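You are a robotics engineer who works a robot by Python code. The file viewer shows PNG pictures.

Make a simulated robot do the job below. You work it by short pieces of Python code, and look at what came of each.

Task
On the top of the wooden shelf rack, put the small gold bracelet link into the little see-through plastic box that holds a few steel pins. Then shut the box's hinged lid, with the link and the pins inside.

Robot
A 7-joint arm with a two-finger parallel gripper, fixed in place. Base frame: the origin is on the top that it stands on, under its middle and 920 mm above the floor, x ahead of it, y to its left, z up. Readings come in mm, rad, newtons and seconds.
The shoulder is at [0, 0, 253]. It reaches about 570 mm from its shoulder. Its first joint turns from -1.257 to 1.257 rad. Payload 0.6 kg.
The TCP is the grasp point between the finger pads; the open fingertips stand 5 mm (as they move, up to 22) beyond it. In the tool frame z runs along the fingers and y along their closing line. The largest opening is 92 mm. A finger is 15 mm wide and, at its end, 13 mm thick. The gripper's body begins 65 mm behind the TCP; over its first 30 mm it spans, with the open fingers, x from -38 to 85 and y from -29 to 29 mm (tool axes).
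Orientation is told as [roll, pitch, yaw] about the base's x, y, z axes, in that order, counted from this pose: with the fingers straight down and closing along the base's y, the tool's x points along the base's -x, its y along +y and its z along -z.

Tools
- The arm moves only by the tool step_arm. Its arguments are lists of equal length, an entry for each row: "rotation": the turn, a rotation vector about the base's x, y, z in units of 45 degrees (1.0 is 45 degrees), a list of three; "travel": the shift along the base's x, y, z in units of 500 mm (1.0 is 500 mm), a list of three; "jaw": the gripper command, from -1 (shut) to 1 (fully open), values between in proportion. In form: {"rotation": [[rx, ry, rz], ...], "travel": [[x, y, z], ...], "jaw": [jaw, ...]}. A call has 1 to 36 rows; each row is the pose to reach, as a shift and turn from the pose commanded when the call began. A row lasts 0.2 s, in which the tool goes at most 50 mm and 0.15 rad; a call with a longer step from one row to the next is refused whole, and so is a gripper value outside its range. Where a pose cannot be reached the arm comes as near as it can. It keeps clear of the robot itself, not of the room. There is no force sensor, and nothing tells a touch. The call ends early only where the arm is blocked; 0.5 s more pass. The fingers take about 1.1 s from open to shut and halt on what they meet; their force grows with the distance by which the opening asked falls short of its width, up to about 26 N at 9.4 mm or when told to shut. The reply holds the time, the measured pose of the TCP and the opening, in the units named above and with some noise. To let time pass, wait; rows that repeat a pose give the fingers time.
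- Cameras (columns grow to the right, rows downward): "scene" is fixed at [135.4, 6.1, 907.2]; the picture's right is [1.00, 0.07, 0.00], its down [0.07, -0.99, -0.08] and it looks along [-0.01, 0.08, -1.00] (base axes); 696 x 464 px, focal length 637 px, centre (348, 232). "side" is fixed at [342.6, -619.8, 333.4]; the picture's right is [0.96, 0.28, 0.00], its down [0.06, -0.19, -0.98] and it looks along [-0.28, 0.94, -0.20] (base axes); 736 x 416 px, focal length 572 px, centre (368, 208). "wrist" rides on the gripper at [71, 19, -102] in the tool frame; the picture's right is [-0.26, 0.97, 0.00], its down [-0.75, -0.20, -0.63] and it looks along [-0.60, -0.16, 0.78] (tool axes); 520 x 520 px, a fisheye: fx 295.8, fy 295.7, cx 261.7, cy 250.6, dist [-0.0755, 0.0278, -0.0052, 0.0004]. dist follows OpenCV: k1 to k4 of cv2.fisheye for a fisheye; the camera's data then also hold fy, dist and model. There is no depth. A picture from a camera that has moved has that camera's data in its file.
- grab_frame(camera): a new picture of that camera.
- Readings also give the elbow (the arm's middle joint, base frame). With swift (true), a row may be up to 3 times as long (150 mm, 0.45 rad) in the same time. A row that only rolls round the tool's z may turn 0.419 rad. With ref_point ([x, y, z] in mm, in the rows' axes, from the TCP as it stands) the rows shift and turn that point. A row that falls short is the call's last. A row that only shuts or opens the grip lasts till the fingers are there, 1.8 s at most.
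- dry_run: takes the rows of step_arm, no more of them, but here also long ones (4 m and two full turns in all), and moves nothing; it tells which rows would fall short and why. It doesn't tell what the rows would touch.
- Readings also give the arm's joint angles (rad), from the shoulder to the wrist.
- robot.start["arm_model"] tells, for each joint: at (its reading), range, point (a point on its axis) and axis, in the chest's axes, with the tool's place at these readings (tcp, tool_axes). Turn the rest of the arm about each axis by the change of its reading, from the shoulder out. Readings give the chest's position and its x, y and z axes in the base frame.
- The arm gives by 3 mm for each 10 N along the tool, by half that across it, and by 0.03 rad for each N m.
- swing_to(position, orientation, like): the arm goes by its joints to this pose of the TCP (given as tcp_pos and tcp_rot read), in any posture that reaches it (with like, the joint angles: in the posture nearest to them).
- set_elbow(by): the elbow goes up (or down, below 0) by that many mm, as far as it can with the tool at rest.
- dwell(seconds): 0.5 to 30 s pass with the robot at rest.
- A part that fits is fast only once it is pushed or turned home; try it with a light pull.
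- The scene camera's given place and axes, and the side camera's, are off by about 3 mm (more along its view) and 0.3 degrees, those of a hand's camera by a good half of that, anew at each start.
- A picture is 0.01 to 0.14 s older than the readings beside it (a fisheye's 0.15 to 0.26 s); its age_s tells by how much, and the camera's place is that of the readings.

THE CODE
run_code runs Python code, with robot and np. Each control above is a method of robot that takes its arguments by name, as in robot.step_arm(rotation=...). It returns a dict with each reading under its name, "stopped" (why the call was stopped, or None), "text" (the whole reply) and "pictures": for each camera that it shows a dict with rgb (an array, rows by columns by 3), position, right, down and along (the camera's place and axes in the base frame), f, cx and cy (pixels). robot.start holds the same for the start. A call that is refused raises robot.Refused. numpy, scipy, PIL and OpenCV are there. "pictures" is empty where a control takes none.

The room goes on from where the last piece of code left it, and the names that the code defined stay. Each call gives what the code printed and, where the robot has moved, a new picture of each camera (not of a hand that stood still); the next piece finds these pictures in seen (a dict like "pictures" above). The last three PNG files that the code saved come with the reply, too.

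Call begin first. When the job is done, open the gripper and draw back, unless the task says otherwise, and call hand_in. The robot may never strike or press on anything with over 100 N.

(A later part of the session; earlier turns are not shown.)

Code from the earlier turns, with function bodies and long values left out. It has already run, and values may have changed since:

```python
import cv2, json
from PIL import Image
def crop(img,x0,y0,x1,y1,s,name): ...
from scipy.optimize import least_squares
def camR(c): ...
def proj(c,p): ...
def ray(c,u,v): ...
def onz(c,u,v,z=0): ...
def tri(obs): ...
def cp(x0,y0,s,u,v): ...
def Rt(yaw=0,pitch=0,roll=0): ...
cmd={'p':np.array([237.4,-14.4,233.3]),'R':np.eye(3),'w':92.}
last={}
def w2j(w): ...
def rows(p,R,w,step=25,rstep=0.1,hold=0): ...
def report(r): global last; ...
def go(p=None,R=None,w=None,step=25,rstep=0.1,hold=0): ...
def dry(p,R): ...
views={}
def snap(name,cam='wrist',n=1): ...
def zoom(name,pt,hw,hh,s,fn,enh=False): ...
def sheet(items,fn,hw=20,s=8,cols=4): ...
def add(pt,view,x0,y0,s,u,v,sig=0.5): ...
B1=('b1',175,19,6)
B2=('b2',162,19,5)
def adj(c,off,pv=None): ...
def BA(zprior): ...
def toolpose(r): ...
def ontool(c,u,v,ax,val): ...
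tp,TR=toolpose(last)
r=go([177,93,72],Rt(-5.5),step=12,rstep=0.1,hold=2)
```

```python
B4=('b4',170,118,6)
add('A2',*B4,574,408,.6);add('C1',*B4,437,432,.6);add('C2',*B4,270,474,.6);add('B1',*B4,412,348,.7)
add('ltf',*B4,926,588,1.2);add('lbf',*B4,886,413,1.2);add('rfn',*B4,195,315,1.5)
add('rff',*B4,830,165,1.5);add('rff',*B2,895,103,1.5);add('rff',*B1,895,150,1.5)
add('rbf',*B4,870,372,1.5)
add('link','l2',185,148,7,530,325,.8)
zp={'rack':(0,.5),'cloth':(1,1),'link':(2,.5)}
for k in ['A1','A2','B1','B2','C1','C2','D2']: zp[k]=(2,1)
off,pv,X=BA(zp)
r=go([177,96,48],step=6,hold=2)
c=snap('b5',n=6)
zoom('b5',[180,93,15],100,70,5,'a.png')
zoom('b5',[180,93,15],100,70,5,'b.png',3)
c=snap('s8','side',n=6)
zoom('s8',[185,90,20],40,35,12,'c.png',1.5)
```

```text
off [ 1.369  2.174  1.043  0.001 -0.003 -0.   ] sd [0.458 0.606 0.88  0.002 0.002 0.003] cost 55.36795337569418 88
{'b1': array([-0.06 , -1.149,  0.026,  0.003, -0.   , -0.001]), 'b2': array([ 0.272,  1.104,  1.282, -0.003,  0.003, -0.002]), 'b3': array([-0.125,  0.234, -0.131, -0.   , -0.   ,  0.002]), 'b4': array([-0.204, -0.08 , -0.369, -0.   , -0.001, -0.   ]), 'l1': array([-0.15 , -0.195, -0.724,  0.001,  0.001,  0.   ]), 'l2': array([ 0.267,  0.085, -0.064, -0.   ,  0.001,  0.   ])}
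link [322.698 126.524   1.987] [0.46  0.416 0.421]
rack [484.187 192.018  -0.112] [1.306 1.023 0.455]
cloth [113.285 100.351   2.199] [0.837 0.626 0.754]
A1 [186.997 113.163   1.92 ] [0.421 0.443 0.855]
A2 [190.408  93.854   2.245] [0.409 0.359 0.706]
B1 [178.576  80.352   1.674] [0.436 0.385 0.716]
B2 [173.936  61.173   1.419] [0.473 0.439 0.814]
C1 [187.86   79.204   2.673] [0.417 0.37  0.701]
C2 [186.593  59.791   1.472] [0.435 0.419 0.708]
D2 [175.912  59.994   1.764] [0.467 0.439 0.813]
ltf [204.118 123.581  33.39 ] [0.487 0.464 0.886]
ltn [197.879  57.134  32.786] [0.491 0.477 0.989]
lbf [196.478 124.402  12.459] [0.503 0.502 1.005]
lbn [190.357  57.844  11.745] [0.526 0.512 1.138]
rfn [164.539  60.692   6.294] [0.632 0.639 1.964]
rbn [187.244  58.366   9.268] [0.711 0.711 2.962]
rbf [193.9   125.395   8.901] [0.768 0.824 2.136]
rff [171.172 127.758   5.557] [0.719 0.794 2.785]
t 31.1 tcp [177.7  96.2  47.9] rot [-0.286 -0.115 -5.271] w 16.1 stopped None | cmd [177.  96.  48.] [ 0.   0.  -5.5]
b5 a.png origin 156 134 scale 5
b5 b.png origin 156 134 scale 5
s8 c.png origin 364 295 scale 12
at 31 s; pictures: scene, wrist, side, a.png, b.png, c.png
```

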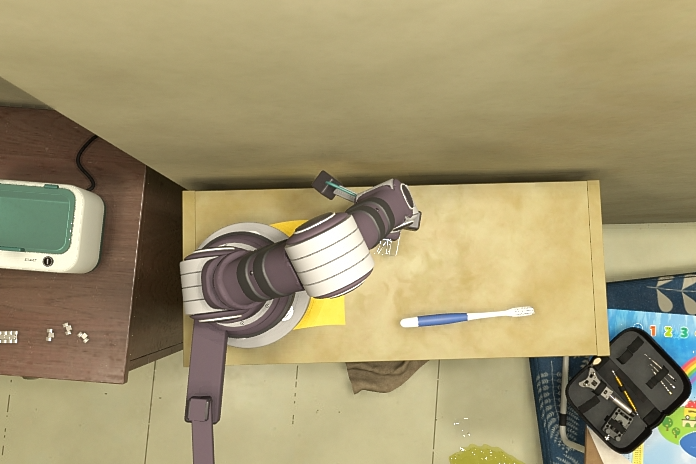

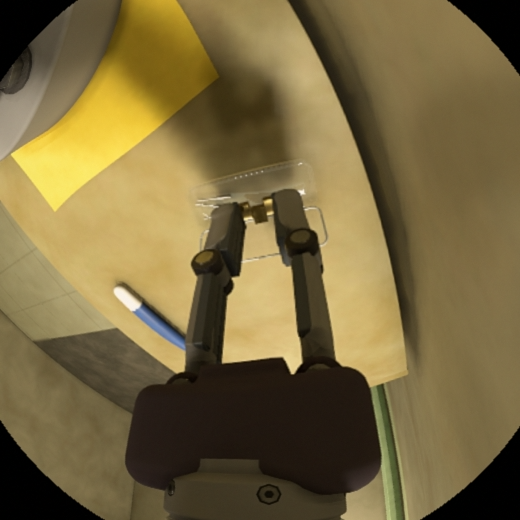

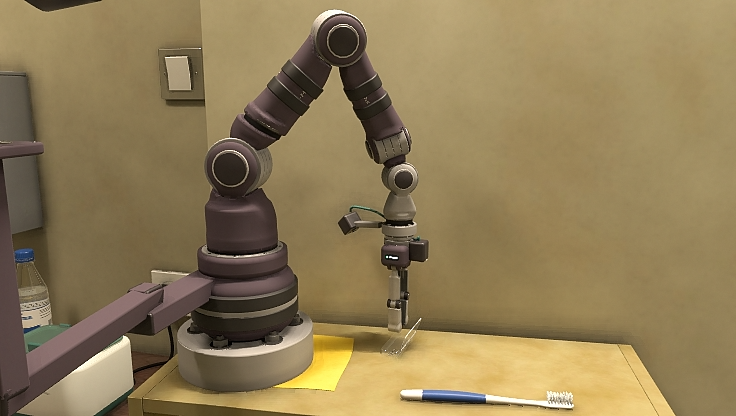

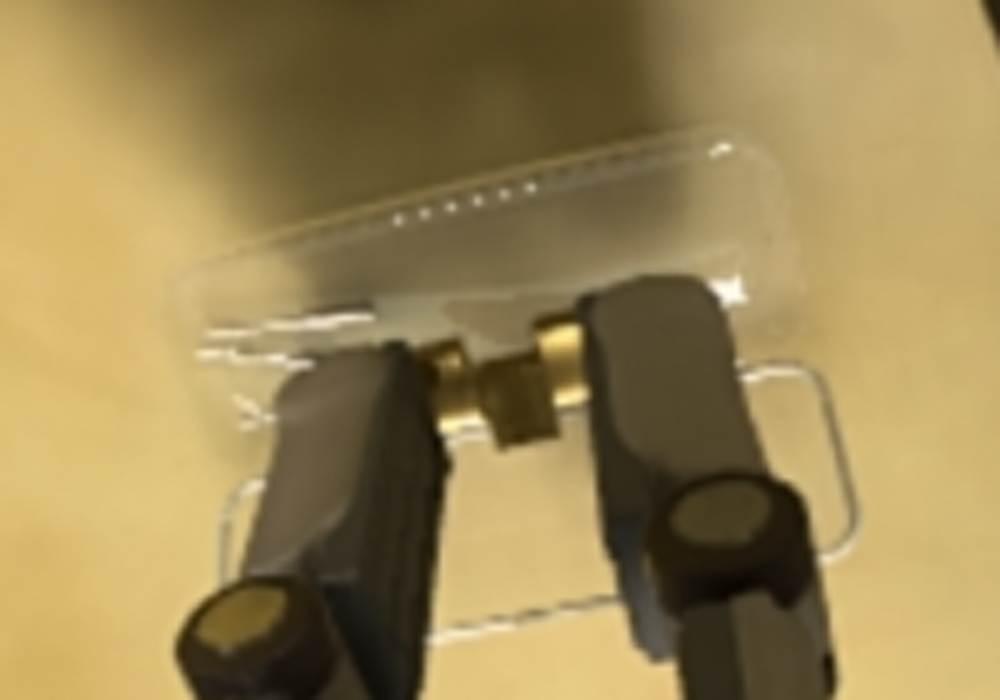

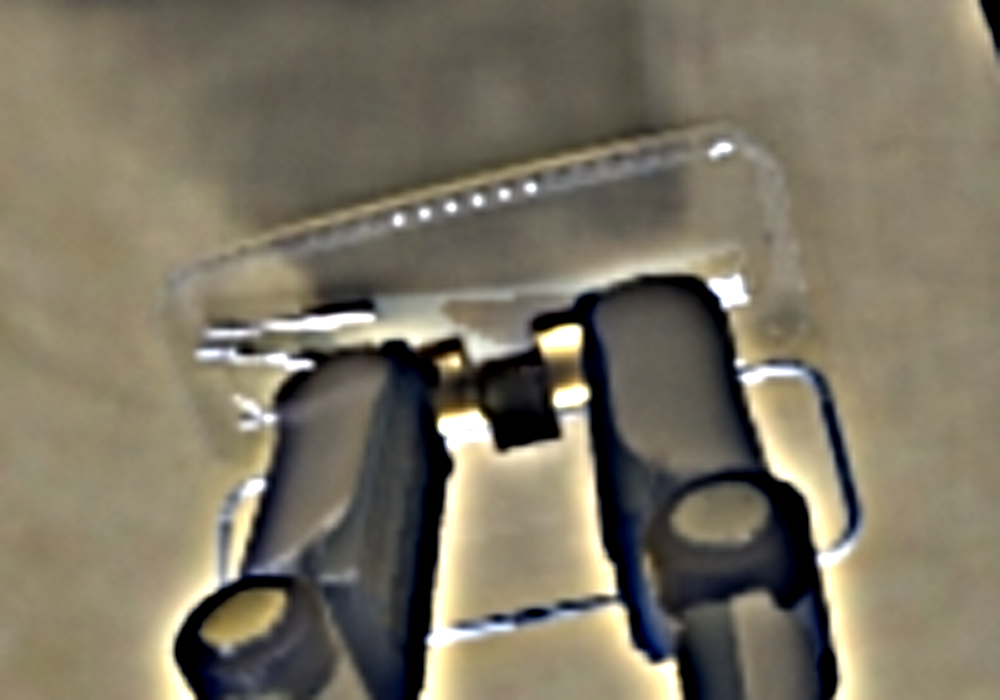

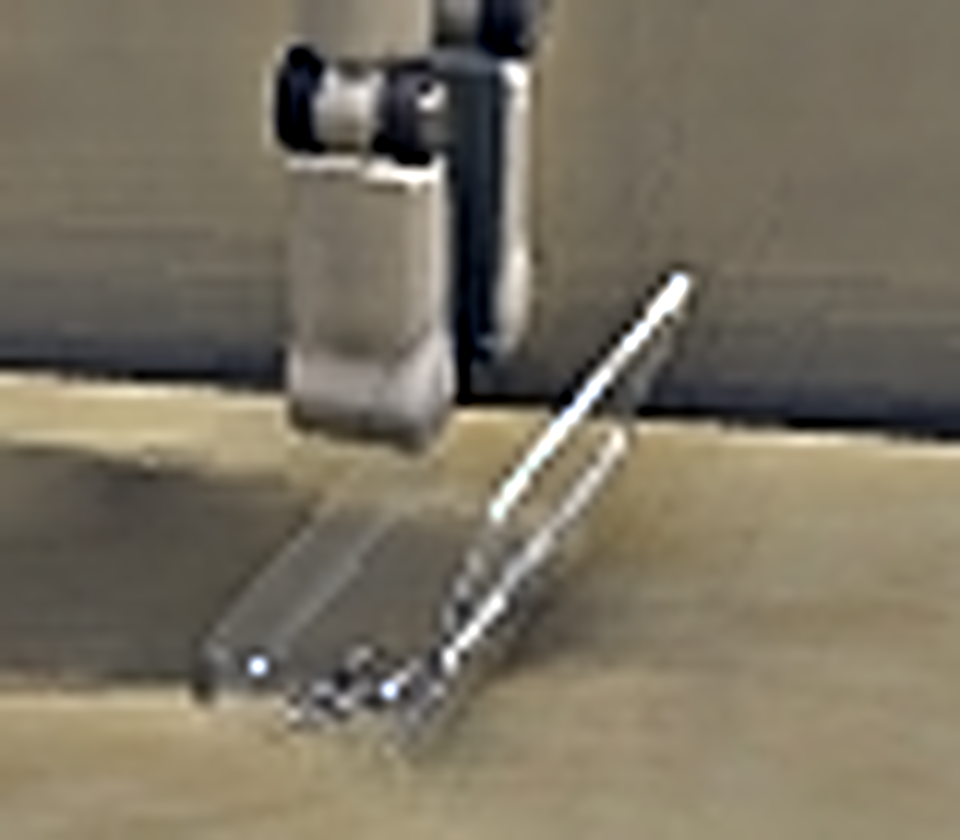

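```python
byaw=np.radians(-5.45)
bc=np.array([179.2,93.05,0]); ex=np.array([np.cos(byaw),np.sin(byaw),0]); ey=np.array([-np.sin(byaw),np.cos(byaw),0]); ez=np.array([0,0,1.])
def bx(a,b,z): return bc+a*ex+b*ey+z*ez
def tobox(p): d=np.array(p)-bc; return np.array([d@ex,d@ey,d[2]])
for k in X: print(k,tobox(X[k]))
def rect(a0,a1,b0,b1,z): return [bx(a0,b0,z),bx(a1,b0,z),bx(a1,b1,z),bx(a0,b1,z),bx(a0,b0,z)]
def overlay(c,polys,pt,hw,hh,s,fn,enh=2):
    u,v=proj(c,[pt])[0].astype(int); x0=max(u-hw,0);y0=max(v-hh,0)
    im=cv2.resize(c['f32'][y0:v+hh,x0:u+hw],None,fx=s,fy=s,interpolation=cv2.INTER_CUBIC)
    if enh: b=cv2.GaussianBlur(im,(0,0),s*5); im=(im-b)*enh+0.35*b+70
    im=np.clip(im,0,255).astype(np.uint8).copy()
    for pl,col in polys:
        pts=np.vstack([np.linspace(a,b,12) for a,b in zip(pl[:-1],pl[1:])])
        q=(proj(c,pts)-[x0,y0]+.5)*s-.5
        cv2.polylines(im,[np.round(q).astype(np.int32)],False,col,1,cv2.LINE_AA)
    Image.fromarray(im).save(fn); print(fn,x0,y0,s)
tp,TR=toolpose(last)
def foot(z,sy,w=16):
    pts=[tp+TR@np.array([x,sy*y,21.5]) for x,y in [(7.5,w/2),(7.5,w/2+13),(-7.5,w/2+13),(-7.5,w/2),(7.5,w/2)]]
    return [np.array([p[0],p[1],p[2] if z is None else z]) for p in pts]
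box=[(rect(-12.5,12.5,-34.7,34.7,8.5),(255,0,0)),(rect(-12.5,12.5,-34.7,34.7,0),(0,0,255))]
ft=[(foot(None,1),(0,255,0)),(foot(None,-1),(0,255,0)),(foot(8.5,1),(0,255,255)),(foot(8.5,-1),(0,255,255))]
overlay(adj(views['b5'],off),box+ft,[180,93,15],100,70,5,'a.png')
overlay(adj(views['b3'],off,pv['b3']),box,[185,87,12],70,85,6,'b.png',3)
overlay(views['s8'],box+ft,[185,90,20],40,35,12,'c.png',1.5)
```

```text
link [139.67   46.952   1.987]
rack [294.208 127.488  -0.112]
cloth [-66.311   1.007   2.199]
A1 [ 5.852 20.763  1.92 ]
A2 [11.081  1.865  2.245]
B1 [  0.585 -12.699   1.674]
B2 [ -2.212 -32.233   1.419]
C1 [  9.936 -12.961   2.673]
C2 [ 10.518 -32.407   1.472]
D2 [ -0.133 -33.219   1.764]
ltf [21.906 32.76  33.39 ]
ltn [ 22.006 -33.98   32.786]
lbf [14.223 32.851 12.459]
lbn [ 14.45  -33.988  11.745]
rfn [-11.521 -33.604   6.294]
rbn [ 11.302 -33.764   9.268]
rbf [11.562 33.595  8.901]
rff [-11.288  33.788   5.557]
a.png 153 129 5
b.png 203 58 6
c.png 364 295 12
at 31 s; pictures: a.png, b.png, c.png
```

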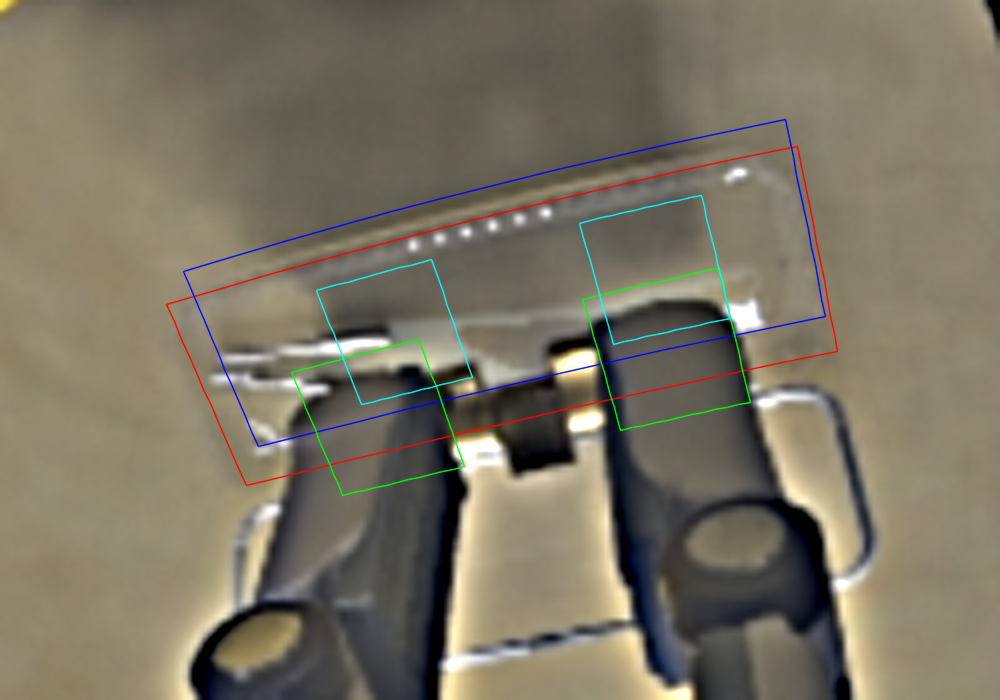

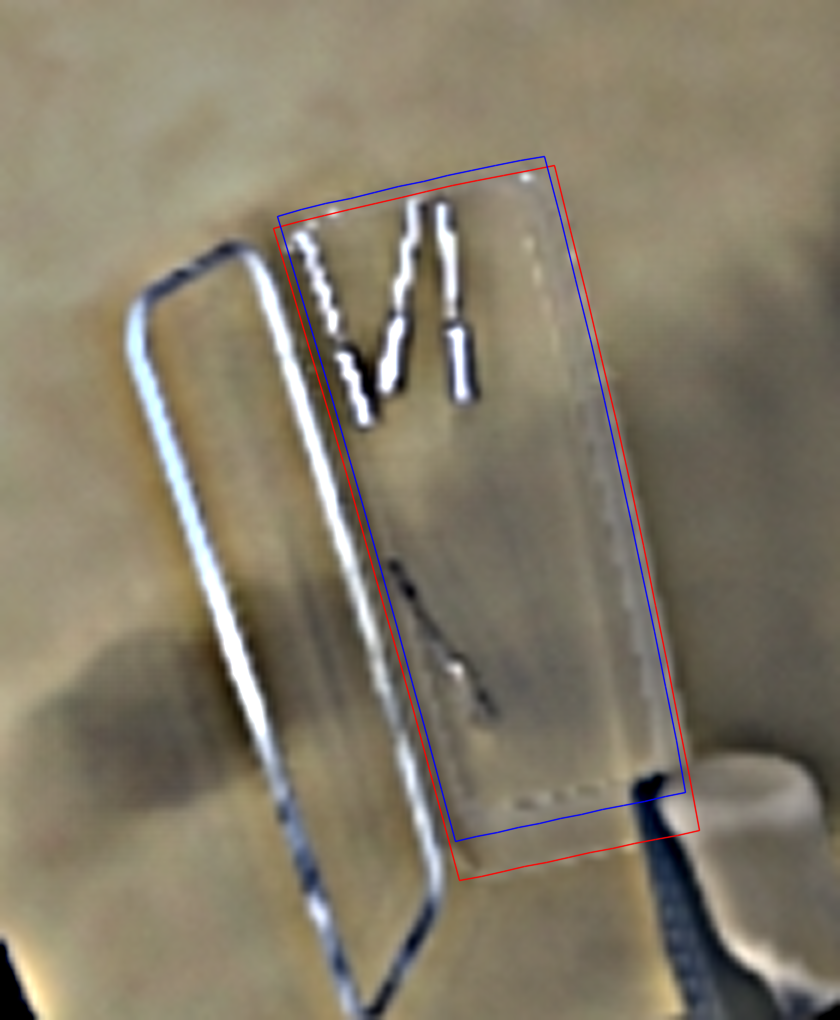

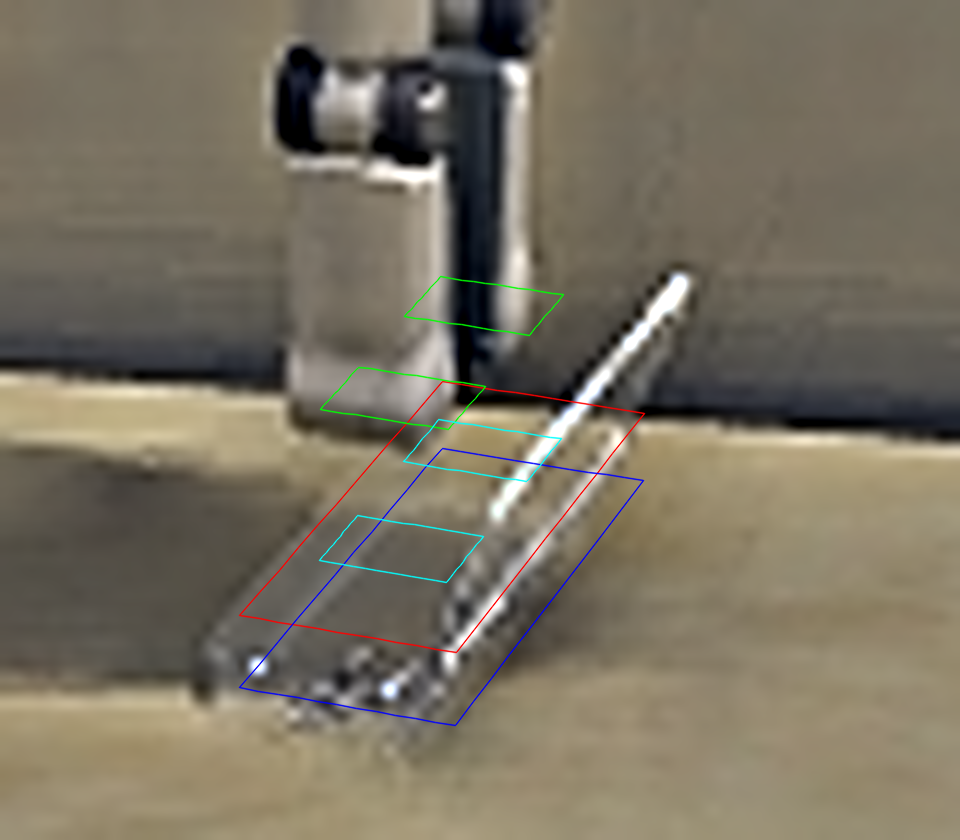

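```python
r=go([177.8,96.5,33.5],step=3,hold=2)
tp,TR=toolpose(last); print(tobox(tp))
c=snap('b6',n=6)
zoom('b6',[180,93,10],100,70,5,'a.png',2)
c=snap('s9','side',n=6)
zoom('s9',[185,90,15],40,35,12,'c.png',1.5)
```

```text
t 32.6 tcp [177.5  97.3  33.4] rot [-0.286 -0.115 -5.271] w 16.1 stopped None | cmd [177.8  96.5  33.5] [ 0.   0.  -5.5]
[-2.096  4.069 33.4  ]
b6 a.png origin 153 145 scale 5
s9 c.png origin 364 298 scale 12
at 33 s; pictures: scene, wrist, side, a.png, c.png
```

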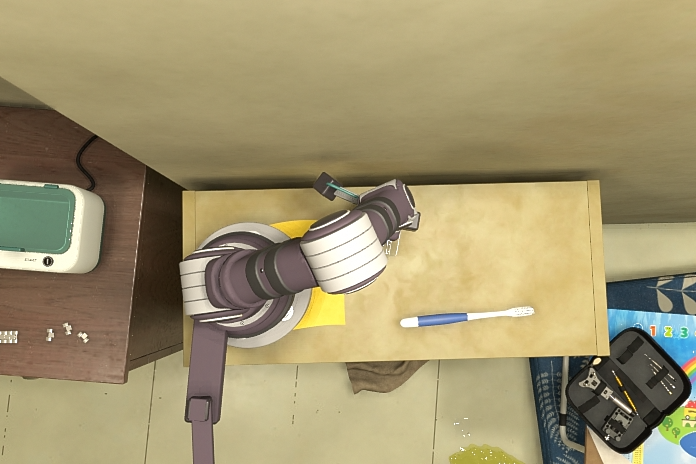

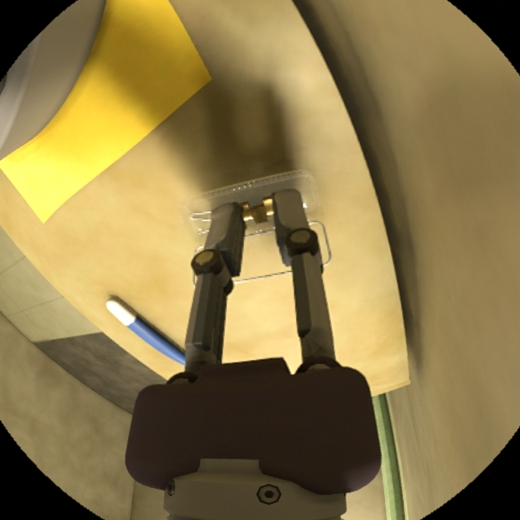

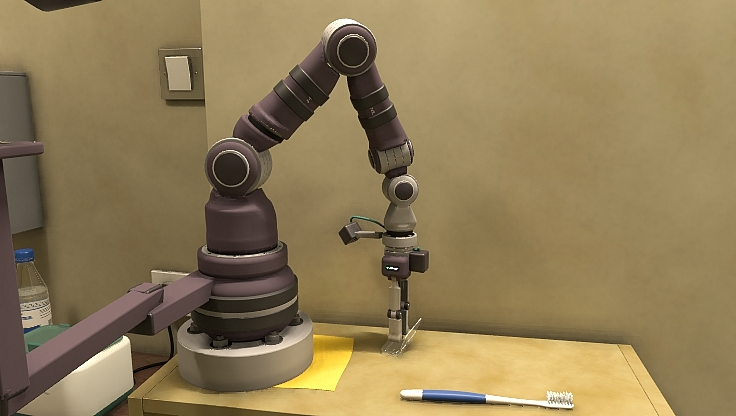

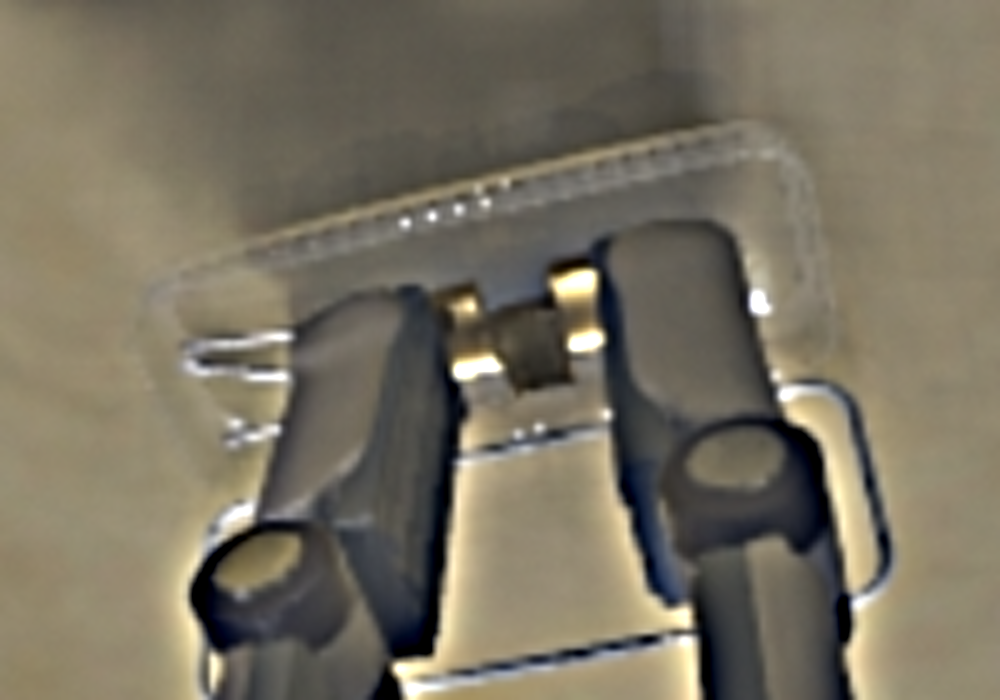

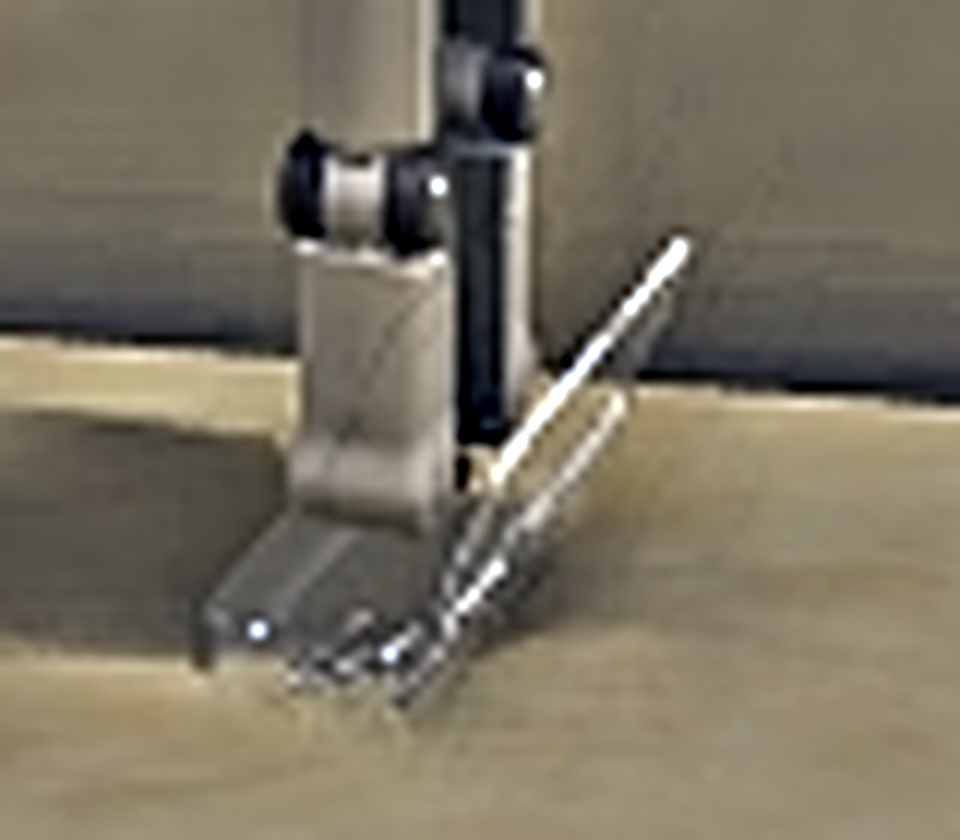

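```python
r=go([177.8,96.3,26.2],step=2,hold=2)
tp,TR=toolpose(last); print(tobox(tp))
c=snap('b7',n=6)
zoom('b7',[180,93,10],100,70,5,'a.png',2)
c=snap('s10','side',n=6)
zoom('s10',[185,90,15],40,35,12,'c.png',1.5)
```

```text
t 33.9 tcp [176.8  97.6  24.8] rot [-0.286 -0.115 -5.271] w 16.1 stopped None | cmd [177.8  96.3  26.2] [ 0.   0.  -5.5]
[-2.821  4.301 24.8  ]
b7 a.png origin 153 153 scale 5
s10 c.png origin 364 298 scale 12
at 34 s; pictures: scene, wrist, side, a.png, c.png
```

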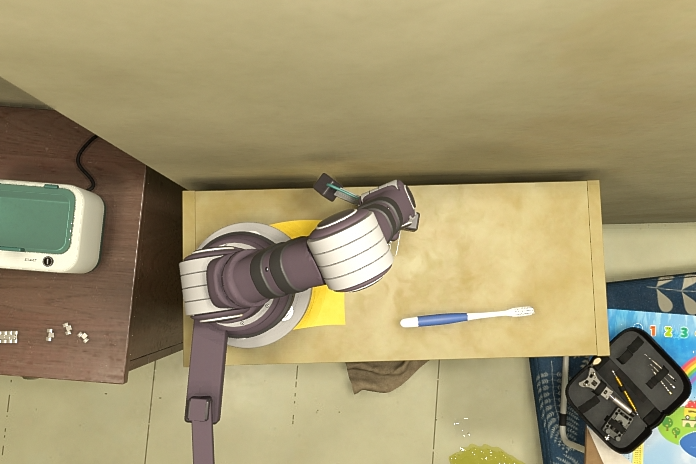

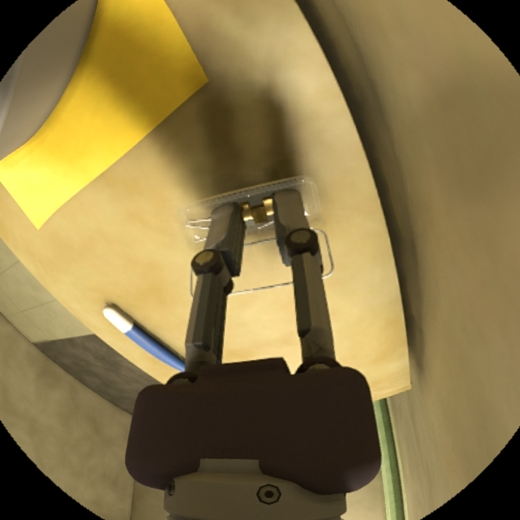

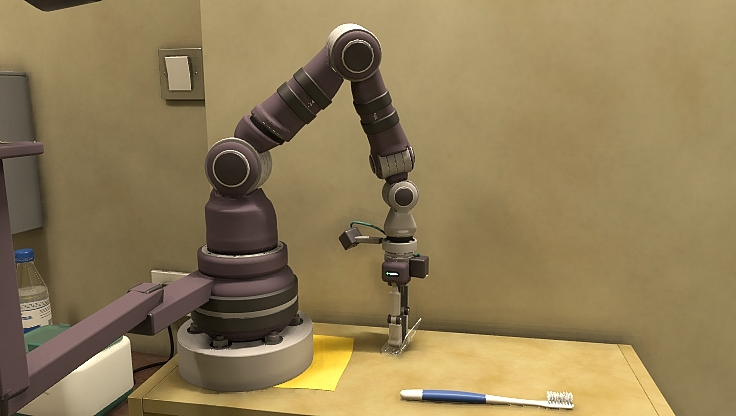

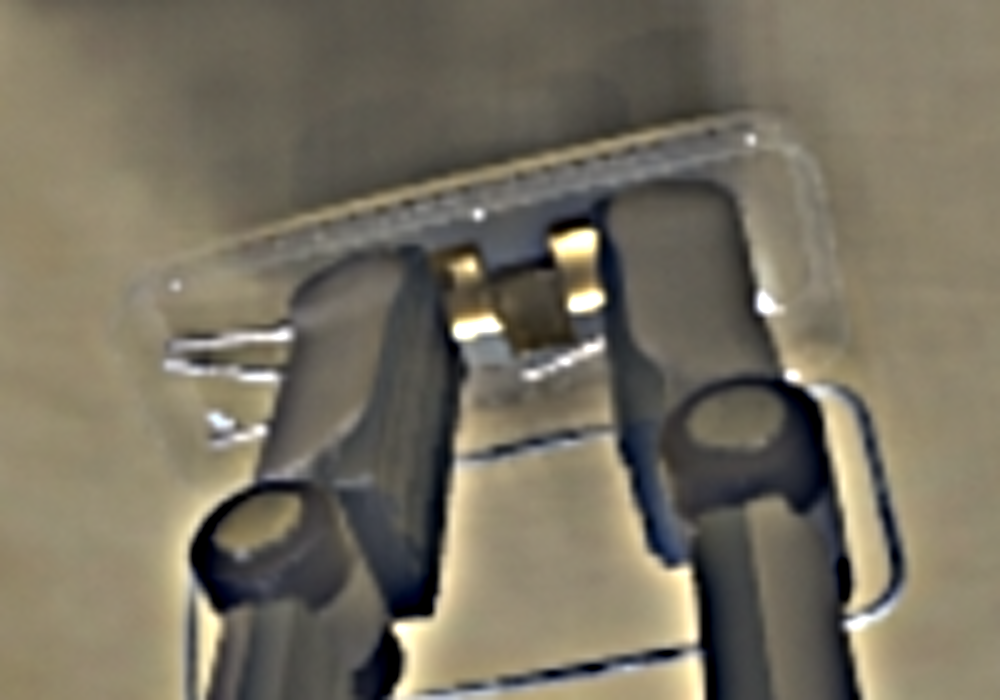

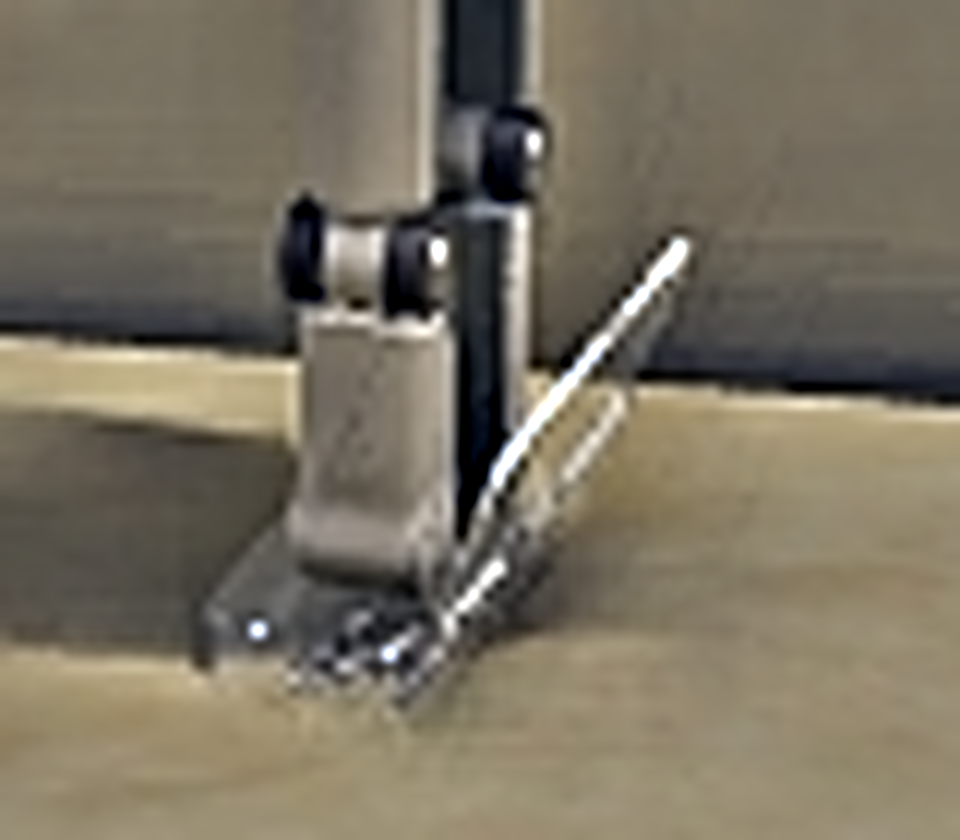

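```python
r=go(w=21,hold=3)
c=snap('b8',n=6)
zoom('b8',[180,93,10],100,70,5,'a.png',2)
```

```text
t 35.1 tcp [176.8  97.6  24.8] rot [-0.286 -0.115 -5.271] w 20.6 stopped None | cmd [177.8  96.3  26.2] [ 0.   0.  -5.5]
b8 a.png origin 153 153 scale 5
at 35 s; pictures: scene, wrist, side, a.png
```

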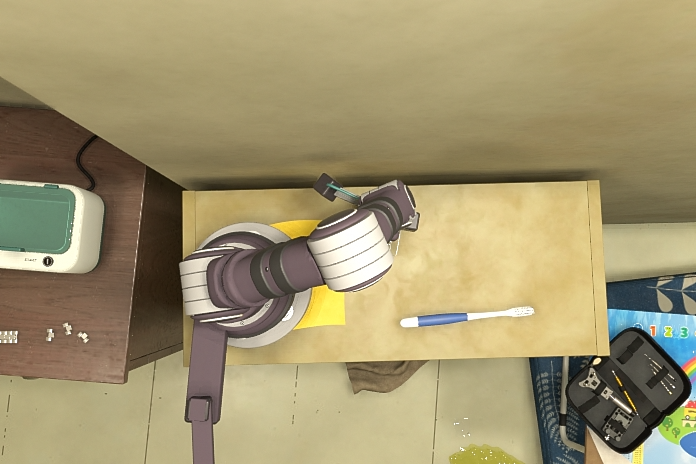

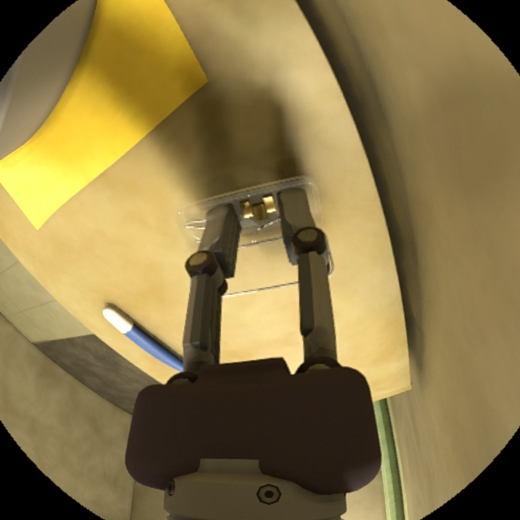

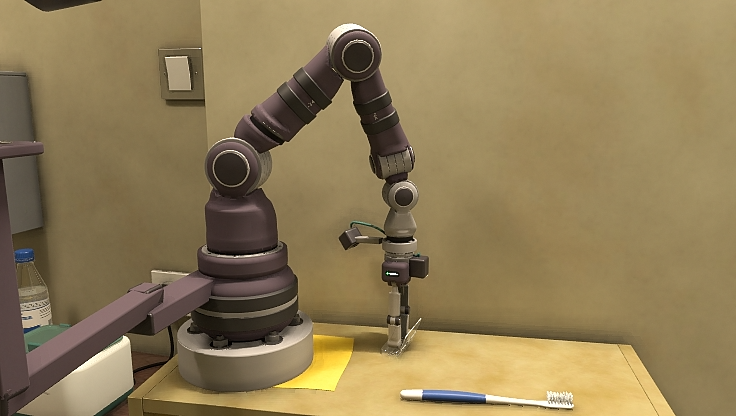

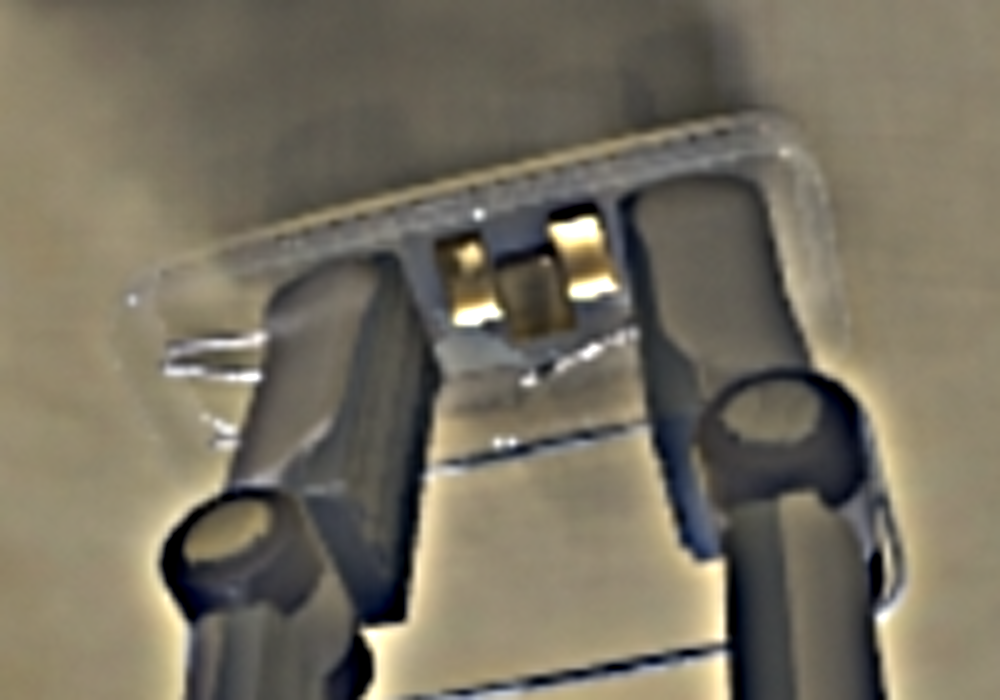

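```python
r=go([177.8,96.3,40],step=3)
r=go([177.8,96.3,70],step=10)
r=go([235,88,70],step=15,w=0)
r=go([235,88,40],step=10,hold=2)
c=snap('b9',n=6)
zoom('b9',[185,93,12],105,70,5,'a.png')
overlay(adj(views['b9'],off),box,[185,93,12],105,70,5,'b.png')
```

```text
t 36.5 tcp [176.5  95.6  40. ] rot [-0.286 -0.115 -5.271] w 20.6 stopped None | cmd [177.8  96.3  40. ] [ 0.   0.  -5.5]
t 37.6 tcp [176.3  95.5  69.7] rot [-0.286 -0.115 -5.271] w 20.6 stopped None | cmd [177.8  96.3  70. ] [ 0.   0.  -5.5]
t 39.0 tcp [234.2  88.3  70.2] rot [-0.286 -0.057 -5.214] w 0.1 stopped None | cmd [235.  88.  70.] [ 0.   0.  -5.5]
t 40.0 tcp [234.1  88.3  40.9] rot [-0.286 -0.115 -5.271] w 0.1 stopped None | cmd [235.  88.  40.] [ 0.   0.  -5.5]
b9 a.png origin 126 41 scale 5
b.png 122 36 5
at 40 s; pictures: scene, wrist, side, a.png, b.png
```

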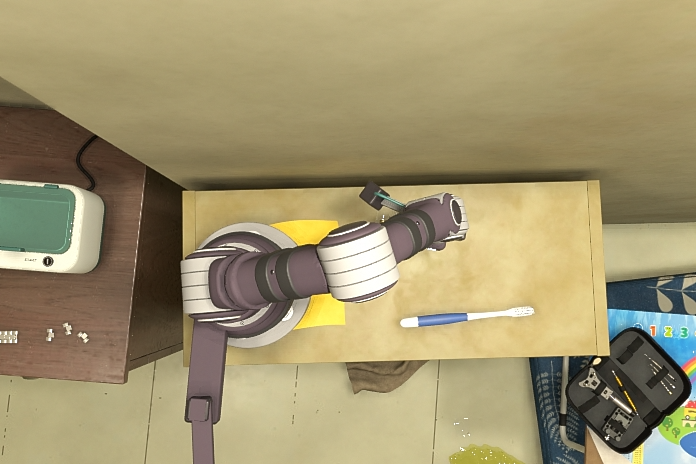

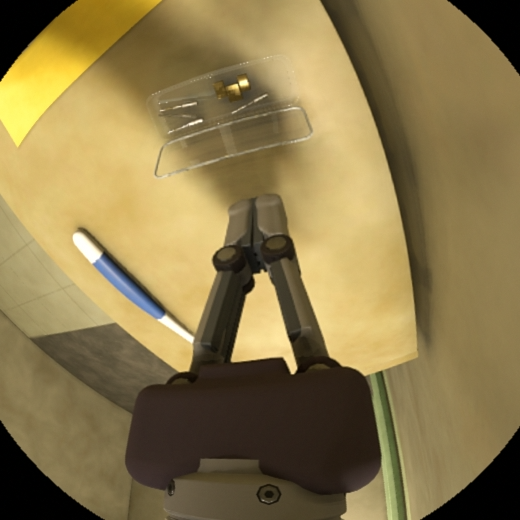

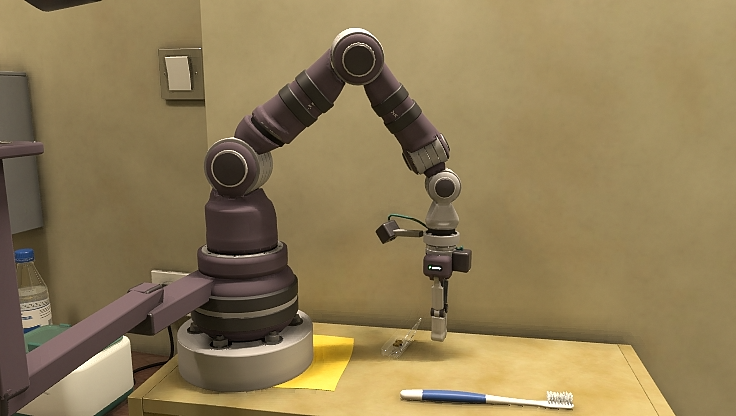

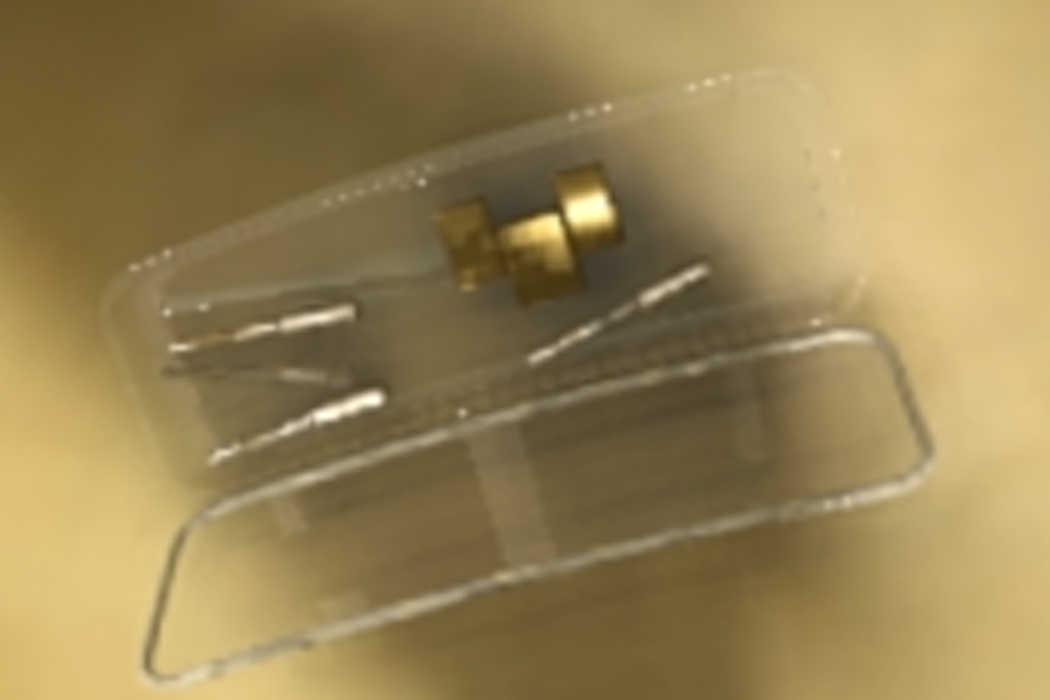

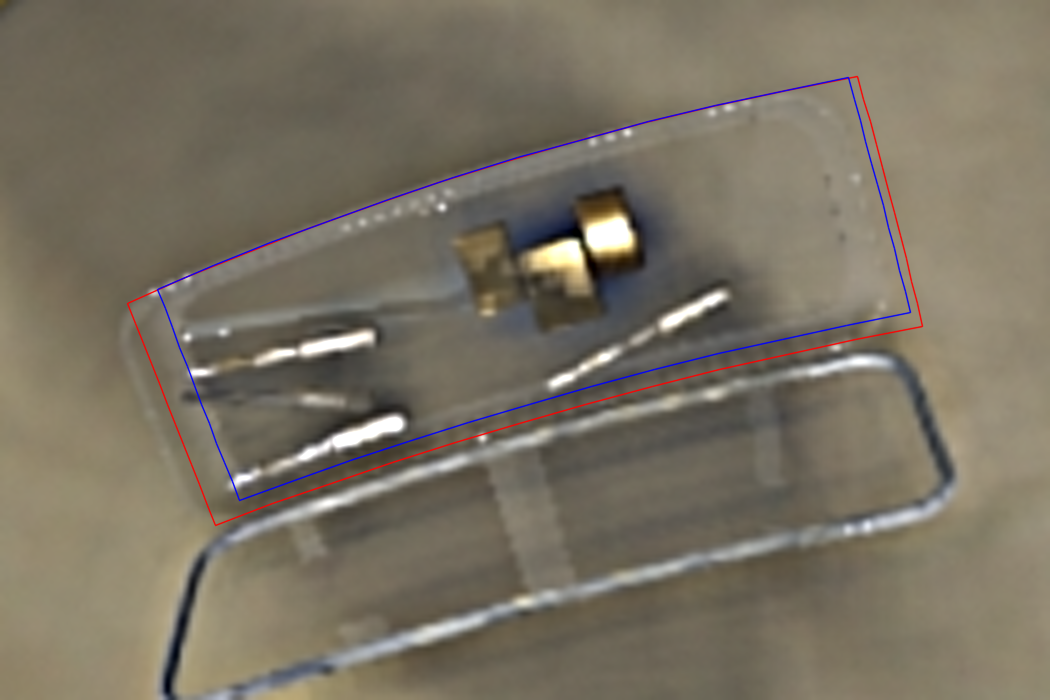

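```python
EXT=21.6
def edge(a,z,b=-0.5): return bx(a+7.5,b,z+EXT)
r=go(edge(32,28),step=6)
r=go(edge(15,28),step=2,hold=2)
def look(tag):
    tp,TR=toolpose(last); print('tcp in box',tobox(tp))
    snap('w'+tag,n=6); zoom('w'+tag,[182,93,12],100,70,5,'a.png',2)
    snap('s'+tag,'side',n=6); zoom('s'+tag,[185,90,15],40,35,12,'c.png',1.5)
look('c1')
```

```text
t 41.3 tcp [218.4  87.9  49. ] rot [-0.286 -0.229 -5.271] w 0.1 stopped None | cmd [218.474  88.801  49.6  ] [ 0.   0.  -5.5]
t 43.6 tcp [199.6  90.7  49.4] rot [-0.286 -0.229 -5.271] w 0.1 stopped None | cmd [201.551  90.415  49.6  ] [ 0.   0.  -5.5]
tcp in box [20.531 -0.402 49.4  ]
wc1 a.png origin 153 95 scale 5
sc1 c.png origin 364 298 scale 12
at 44 s; pictures: scene, wrist, side, a.png, c.png
```

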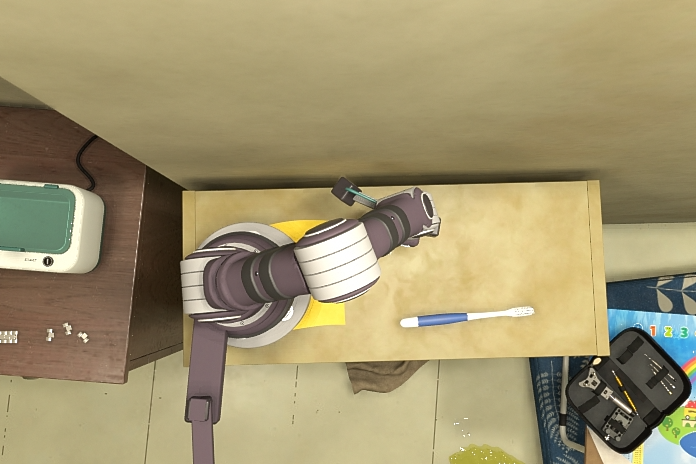

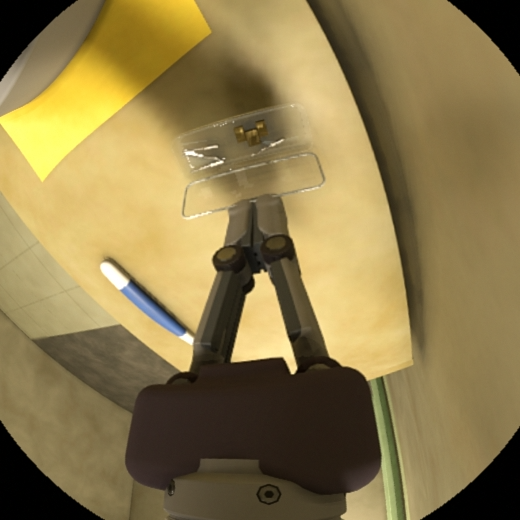

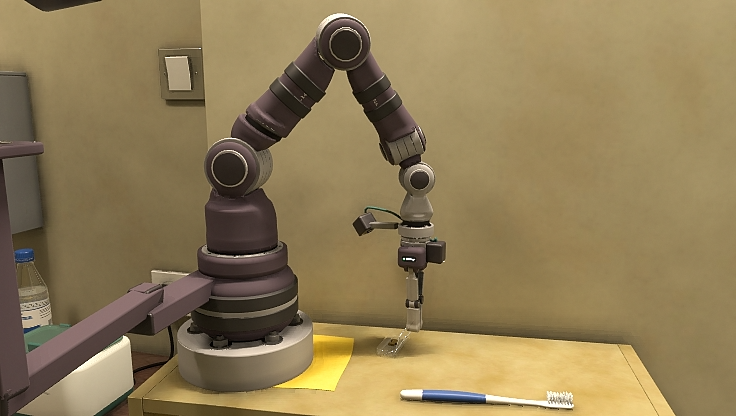

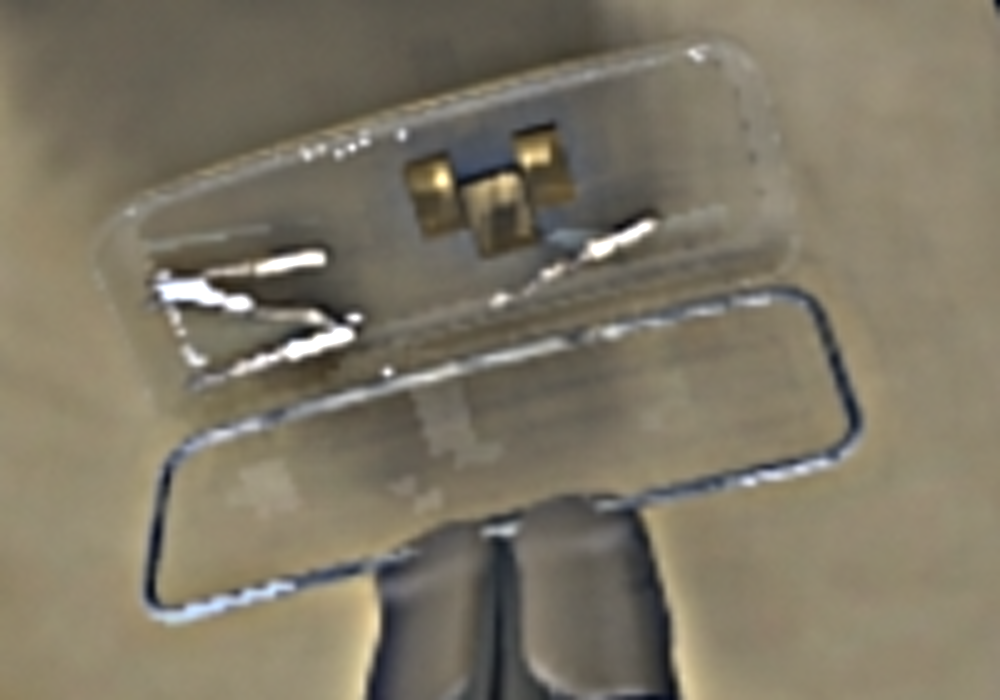

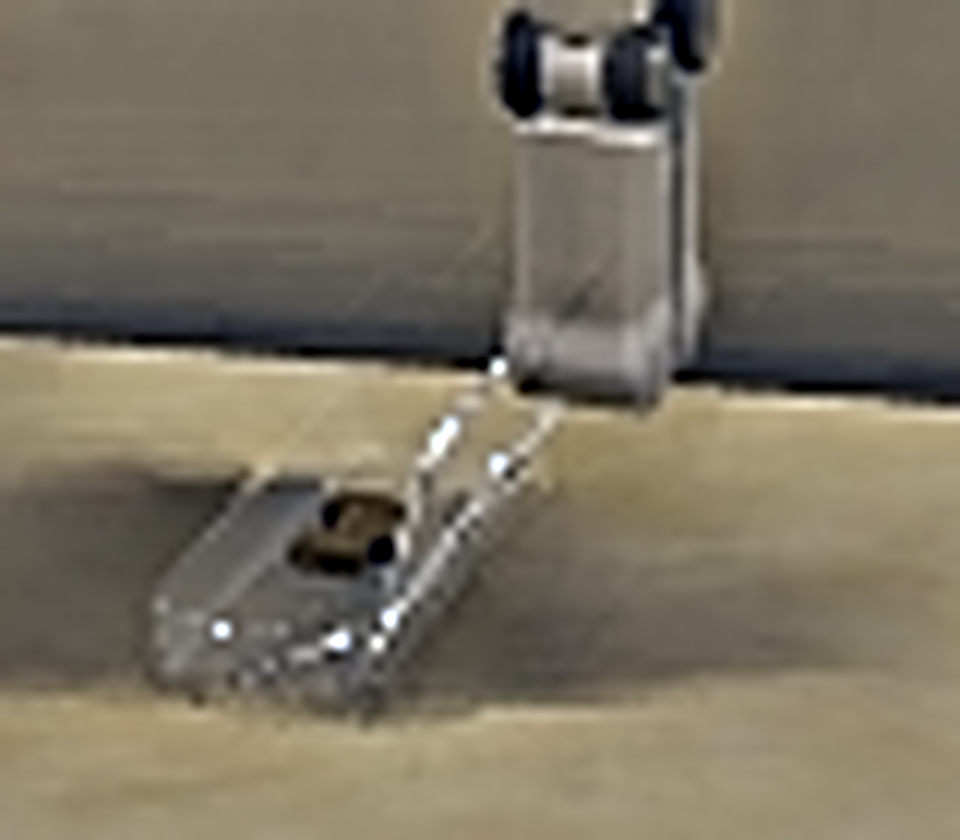

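```python
def model(x):
    cx,cy,yw,th=x; e1=np.array([np.cos(yw),np.sin(yw),0]); e2=np.array([-np.sin(yw),np.cos(yw),0]); o=np.array([cx,cy,0])
    f=lambda a,b,z:o+a*e1+b*e2+z*ez
    H=np.array([13.2,9.0]); d=np.array([-np.cos(th),np.sin(th)])
    lo=H+3.3*d; hi=H+25.7*d
    return dict(ltf=f(hi[0],33.4,hi[1]),ltn=f(hi[0],-33.4,hi[1]),lbf=f(lo[0],33.4,lo[1]),lbn=f(lo[0],-33.4,lo[1]),rfn=f(-11.4,-33.4,6),rff=f(-11.4,33.9,6),rbf=f(11.5,33.9,9))
def fitbox(obs,x0=(179,93,-0.095,1.9)):
    def res(x):
        m=model(x); return np.concatenate([proj(c,m[k])[0]-np.array(uv) for c,k,uv in obs])
    s=least_squares(res,x0); print('box',s.x[:2],'yaw',np.degrees(s.x[2]),'lid',np.degrees(s.x[3]),'res',s.fun.round(1)); return s.x
def ob(name,x0,y0,s,d): 
    c=adj(views[name],off); return [(c,k,cp(x0,y0,s,*uv)) for k,uv in d.items()]
fitbox(ob('b9',126,41,5,dict(ltf=(925,470),ltn=(152,680),lbf=(878,335),lbn=(195,518),rfn=(108,290),rff=(800,78),rbf=(862,298))))
xb=fitbox(ob('wc1',153,95,5,dict(ltf=(852,447),ltn=(155,612),lbf=(805,293),lbn=(178,450),rfn=(100,235),rff=(745,45),rbf=(795,268))))
```

```text
box [179.056  90.946] yaw -5.470873237484146 lid 109.0156029821866 res [ 1.  -0.  -2.   1.1 -0.5 -0.4 -2.3  2.4  1.1 -0.7  1.1 -1.8  1.5  0.1]
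box [171.602  91.814] yaw -5.17687547051452 lid 106.9368892953652 res [-0.4 -0.4  0.6 -0.  -1.   0.8  0.1  1.1  1.3 -1.5 -0.6  0.8 -0.  -1.1]
at 44 s; pictures: none, as the robot has not moved
```

```python
def setbox(x):
    global bc,ex,ey,byaw
    byaw=x[2]; bc=np.array([x[0],x[1],0]); ex=np.array([np.cos(byaw),np.sin(byaw),0]); ey=np.array([-np.sin(byaw),np.cos(byaw),0])
r=go(cmd['p']+8*ex,step=4)
r=go(cmd['p']+10*ex+[0,0,25],step=10)
setbox([171.8,92.3,np.radians(-5.3)])
H=np.array([13.7,9.8])
def rot2(v,d):
    d=np.radians(d); return np.array([v[0]*np.cos(d)-v[1]*np.sin(d),v[0]*np.sin(d)+v[1]*np.cos(d)])
T0=np.array([25.7,32.6]); tilt0=52
def arcpose(d,b=0,dz=0):
    q=H+rot2(T0-H,d); return bx(q[0],b,q[1]+dz),Rt(np.degrees(byaw),tilt0-d)
for d in (0,30,64,72):
    p,R=arcpose(d); print(d,p,dry(p,R))
p,R=arcpose(0); back=R@ez
r=go(p+35*back+[0,0,5],R,w=86,step=12,rstep=0.08,hold=2)
print(r['joint angles'],r['elbow'])
look('c2')
```

```text
t 44.5 tcp [208.7  89.2  50.5] rot [-0.286 -0.115 -5.271] w 0.1 stopped None | cmd [209.515  89.655  49.6  ] [ 0.   0.  -5.5]
t 45.6 tcp [219.3  88.1  76.5] rot [-0.286 -0.115 -5.271] w 0.1 stopped None | cmd [219.469  88.706  74.6  ] [ 0.   0.  -5.5]
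0 [197.39   89.926  32.6  ] every row is in reach
30 [184.438  91.128  35.545] every row is in reach
64 [170.274  92.442  30.58 ] every row is in reach
72 [167.542  92.695  28.258] every row is in reach
t 48.6 tcp [226.   86.5  59.6] rot [ 0.917 50.248 -5.099] w 85.5 stopped None | cmd [224.853  87.378  59.148] [-0.  52.  -5.3]
[-0.145, 1.552, 0.26, 0.45, 0.063, 1.977, 0.293] [188.9, 33.6, 236.7]
tcp in box [54.504 -0.769 59.6  ]
wc2 a.png origin 164 115 scale 5
sc2 c.png origin 364 298 scale 12
at 49 s; pictures: scene, wrist, side, a.png, c.png
```

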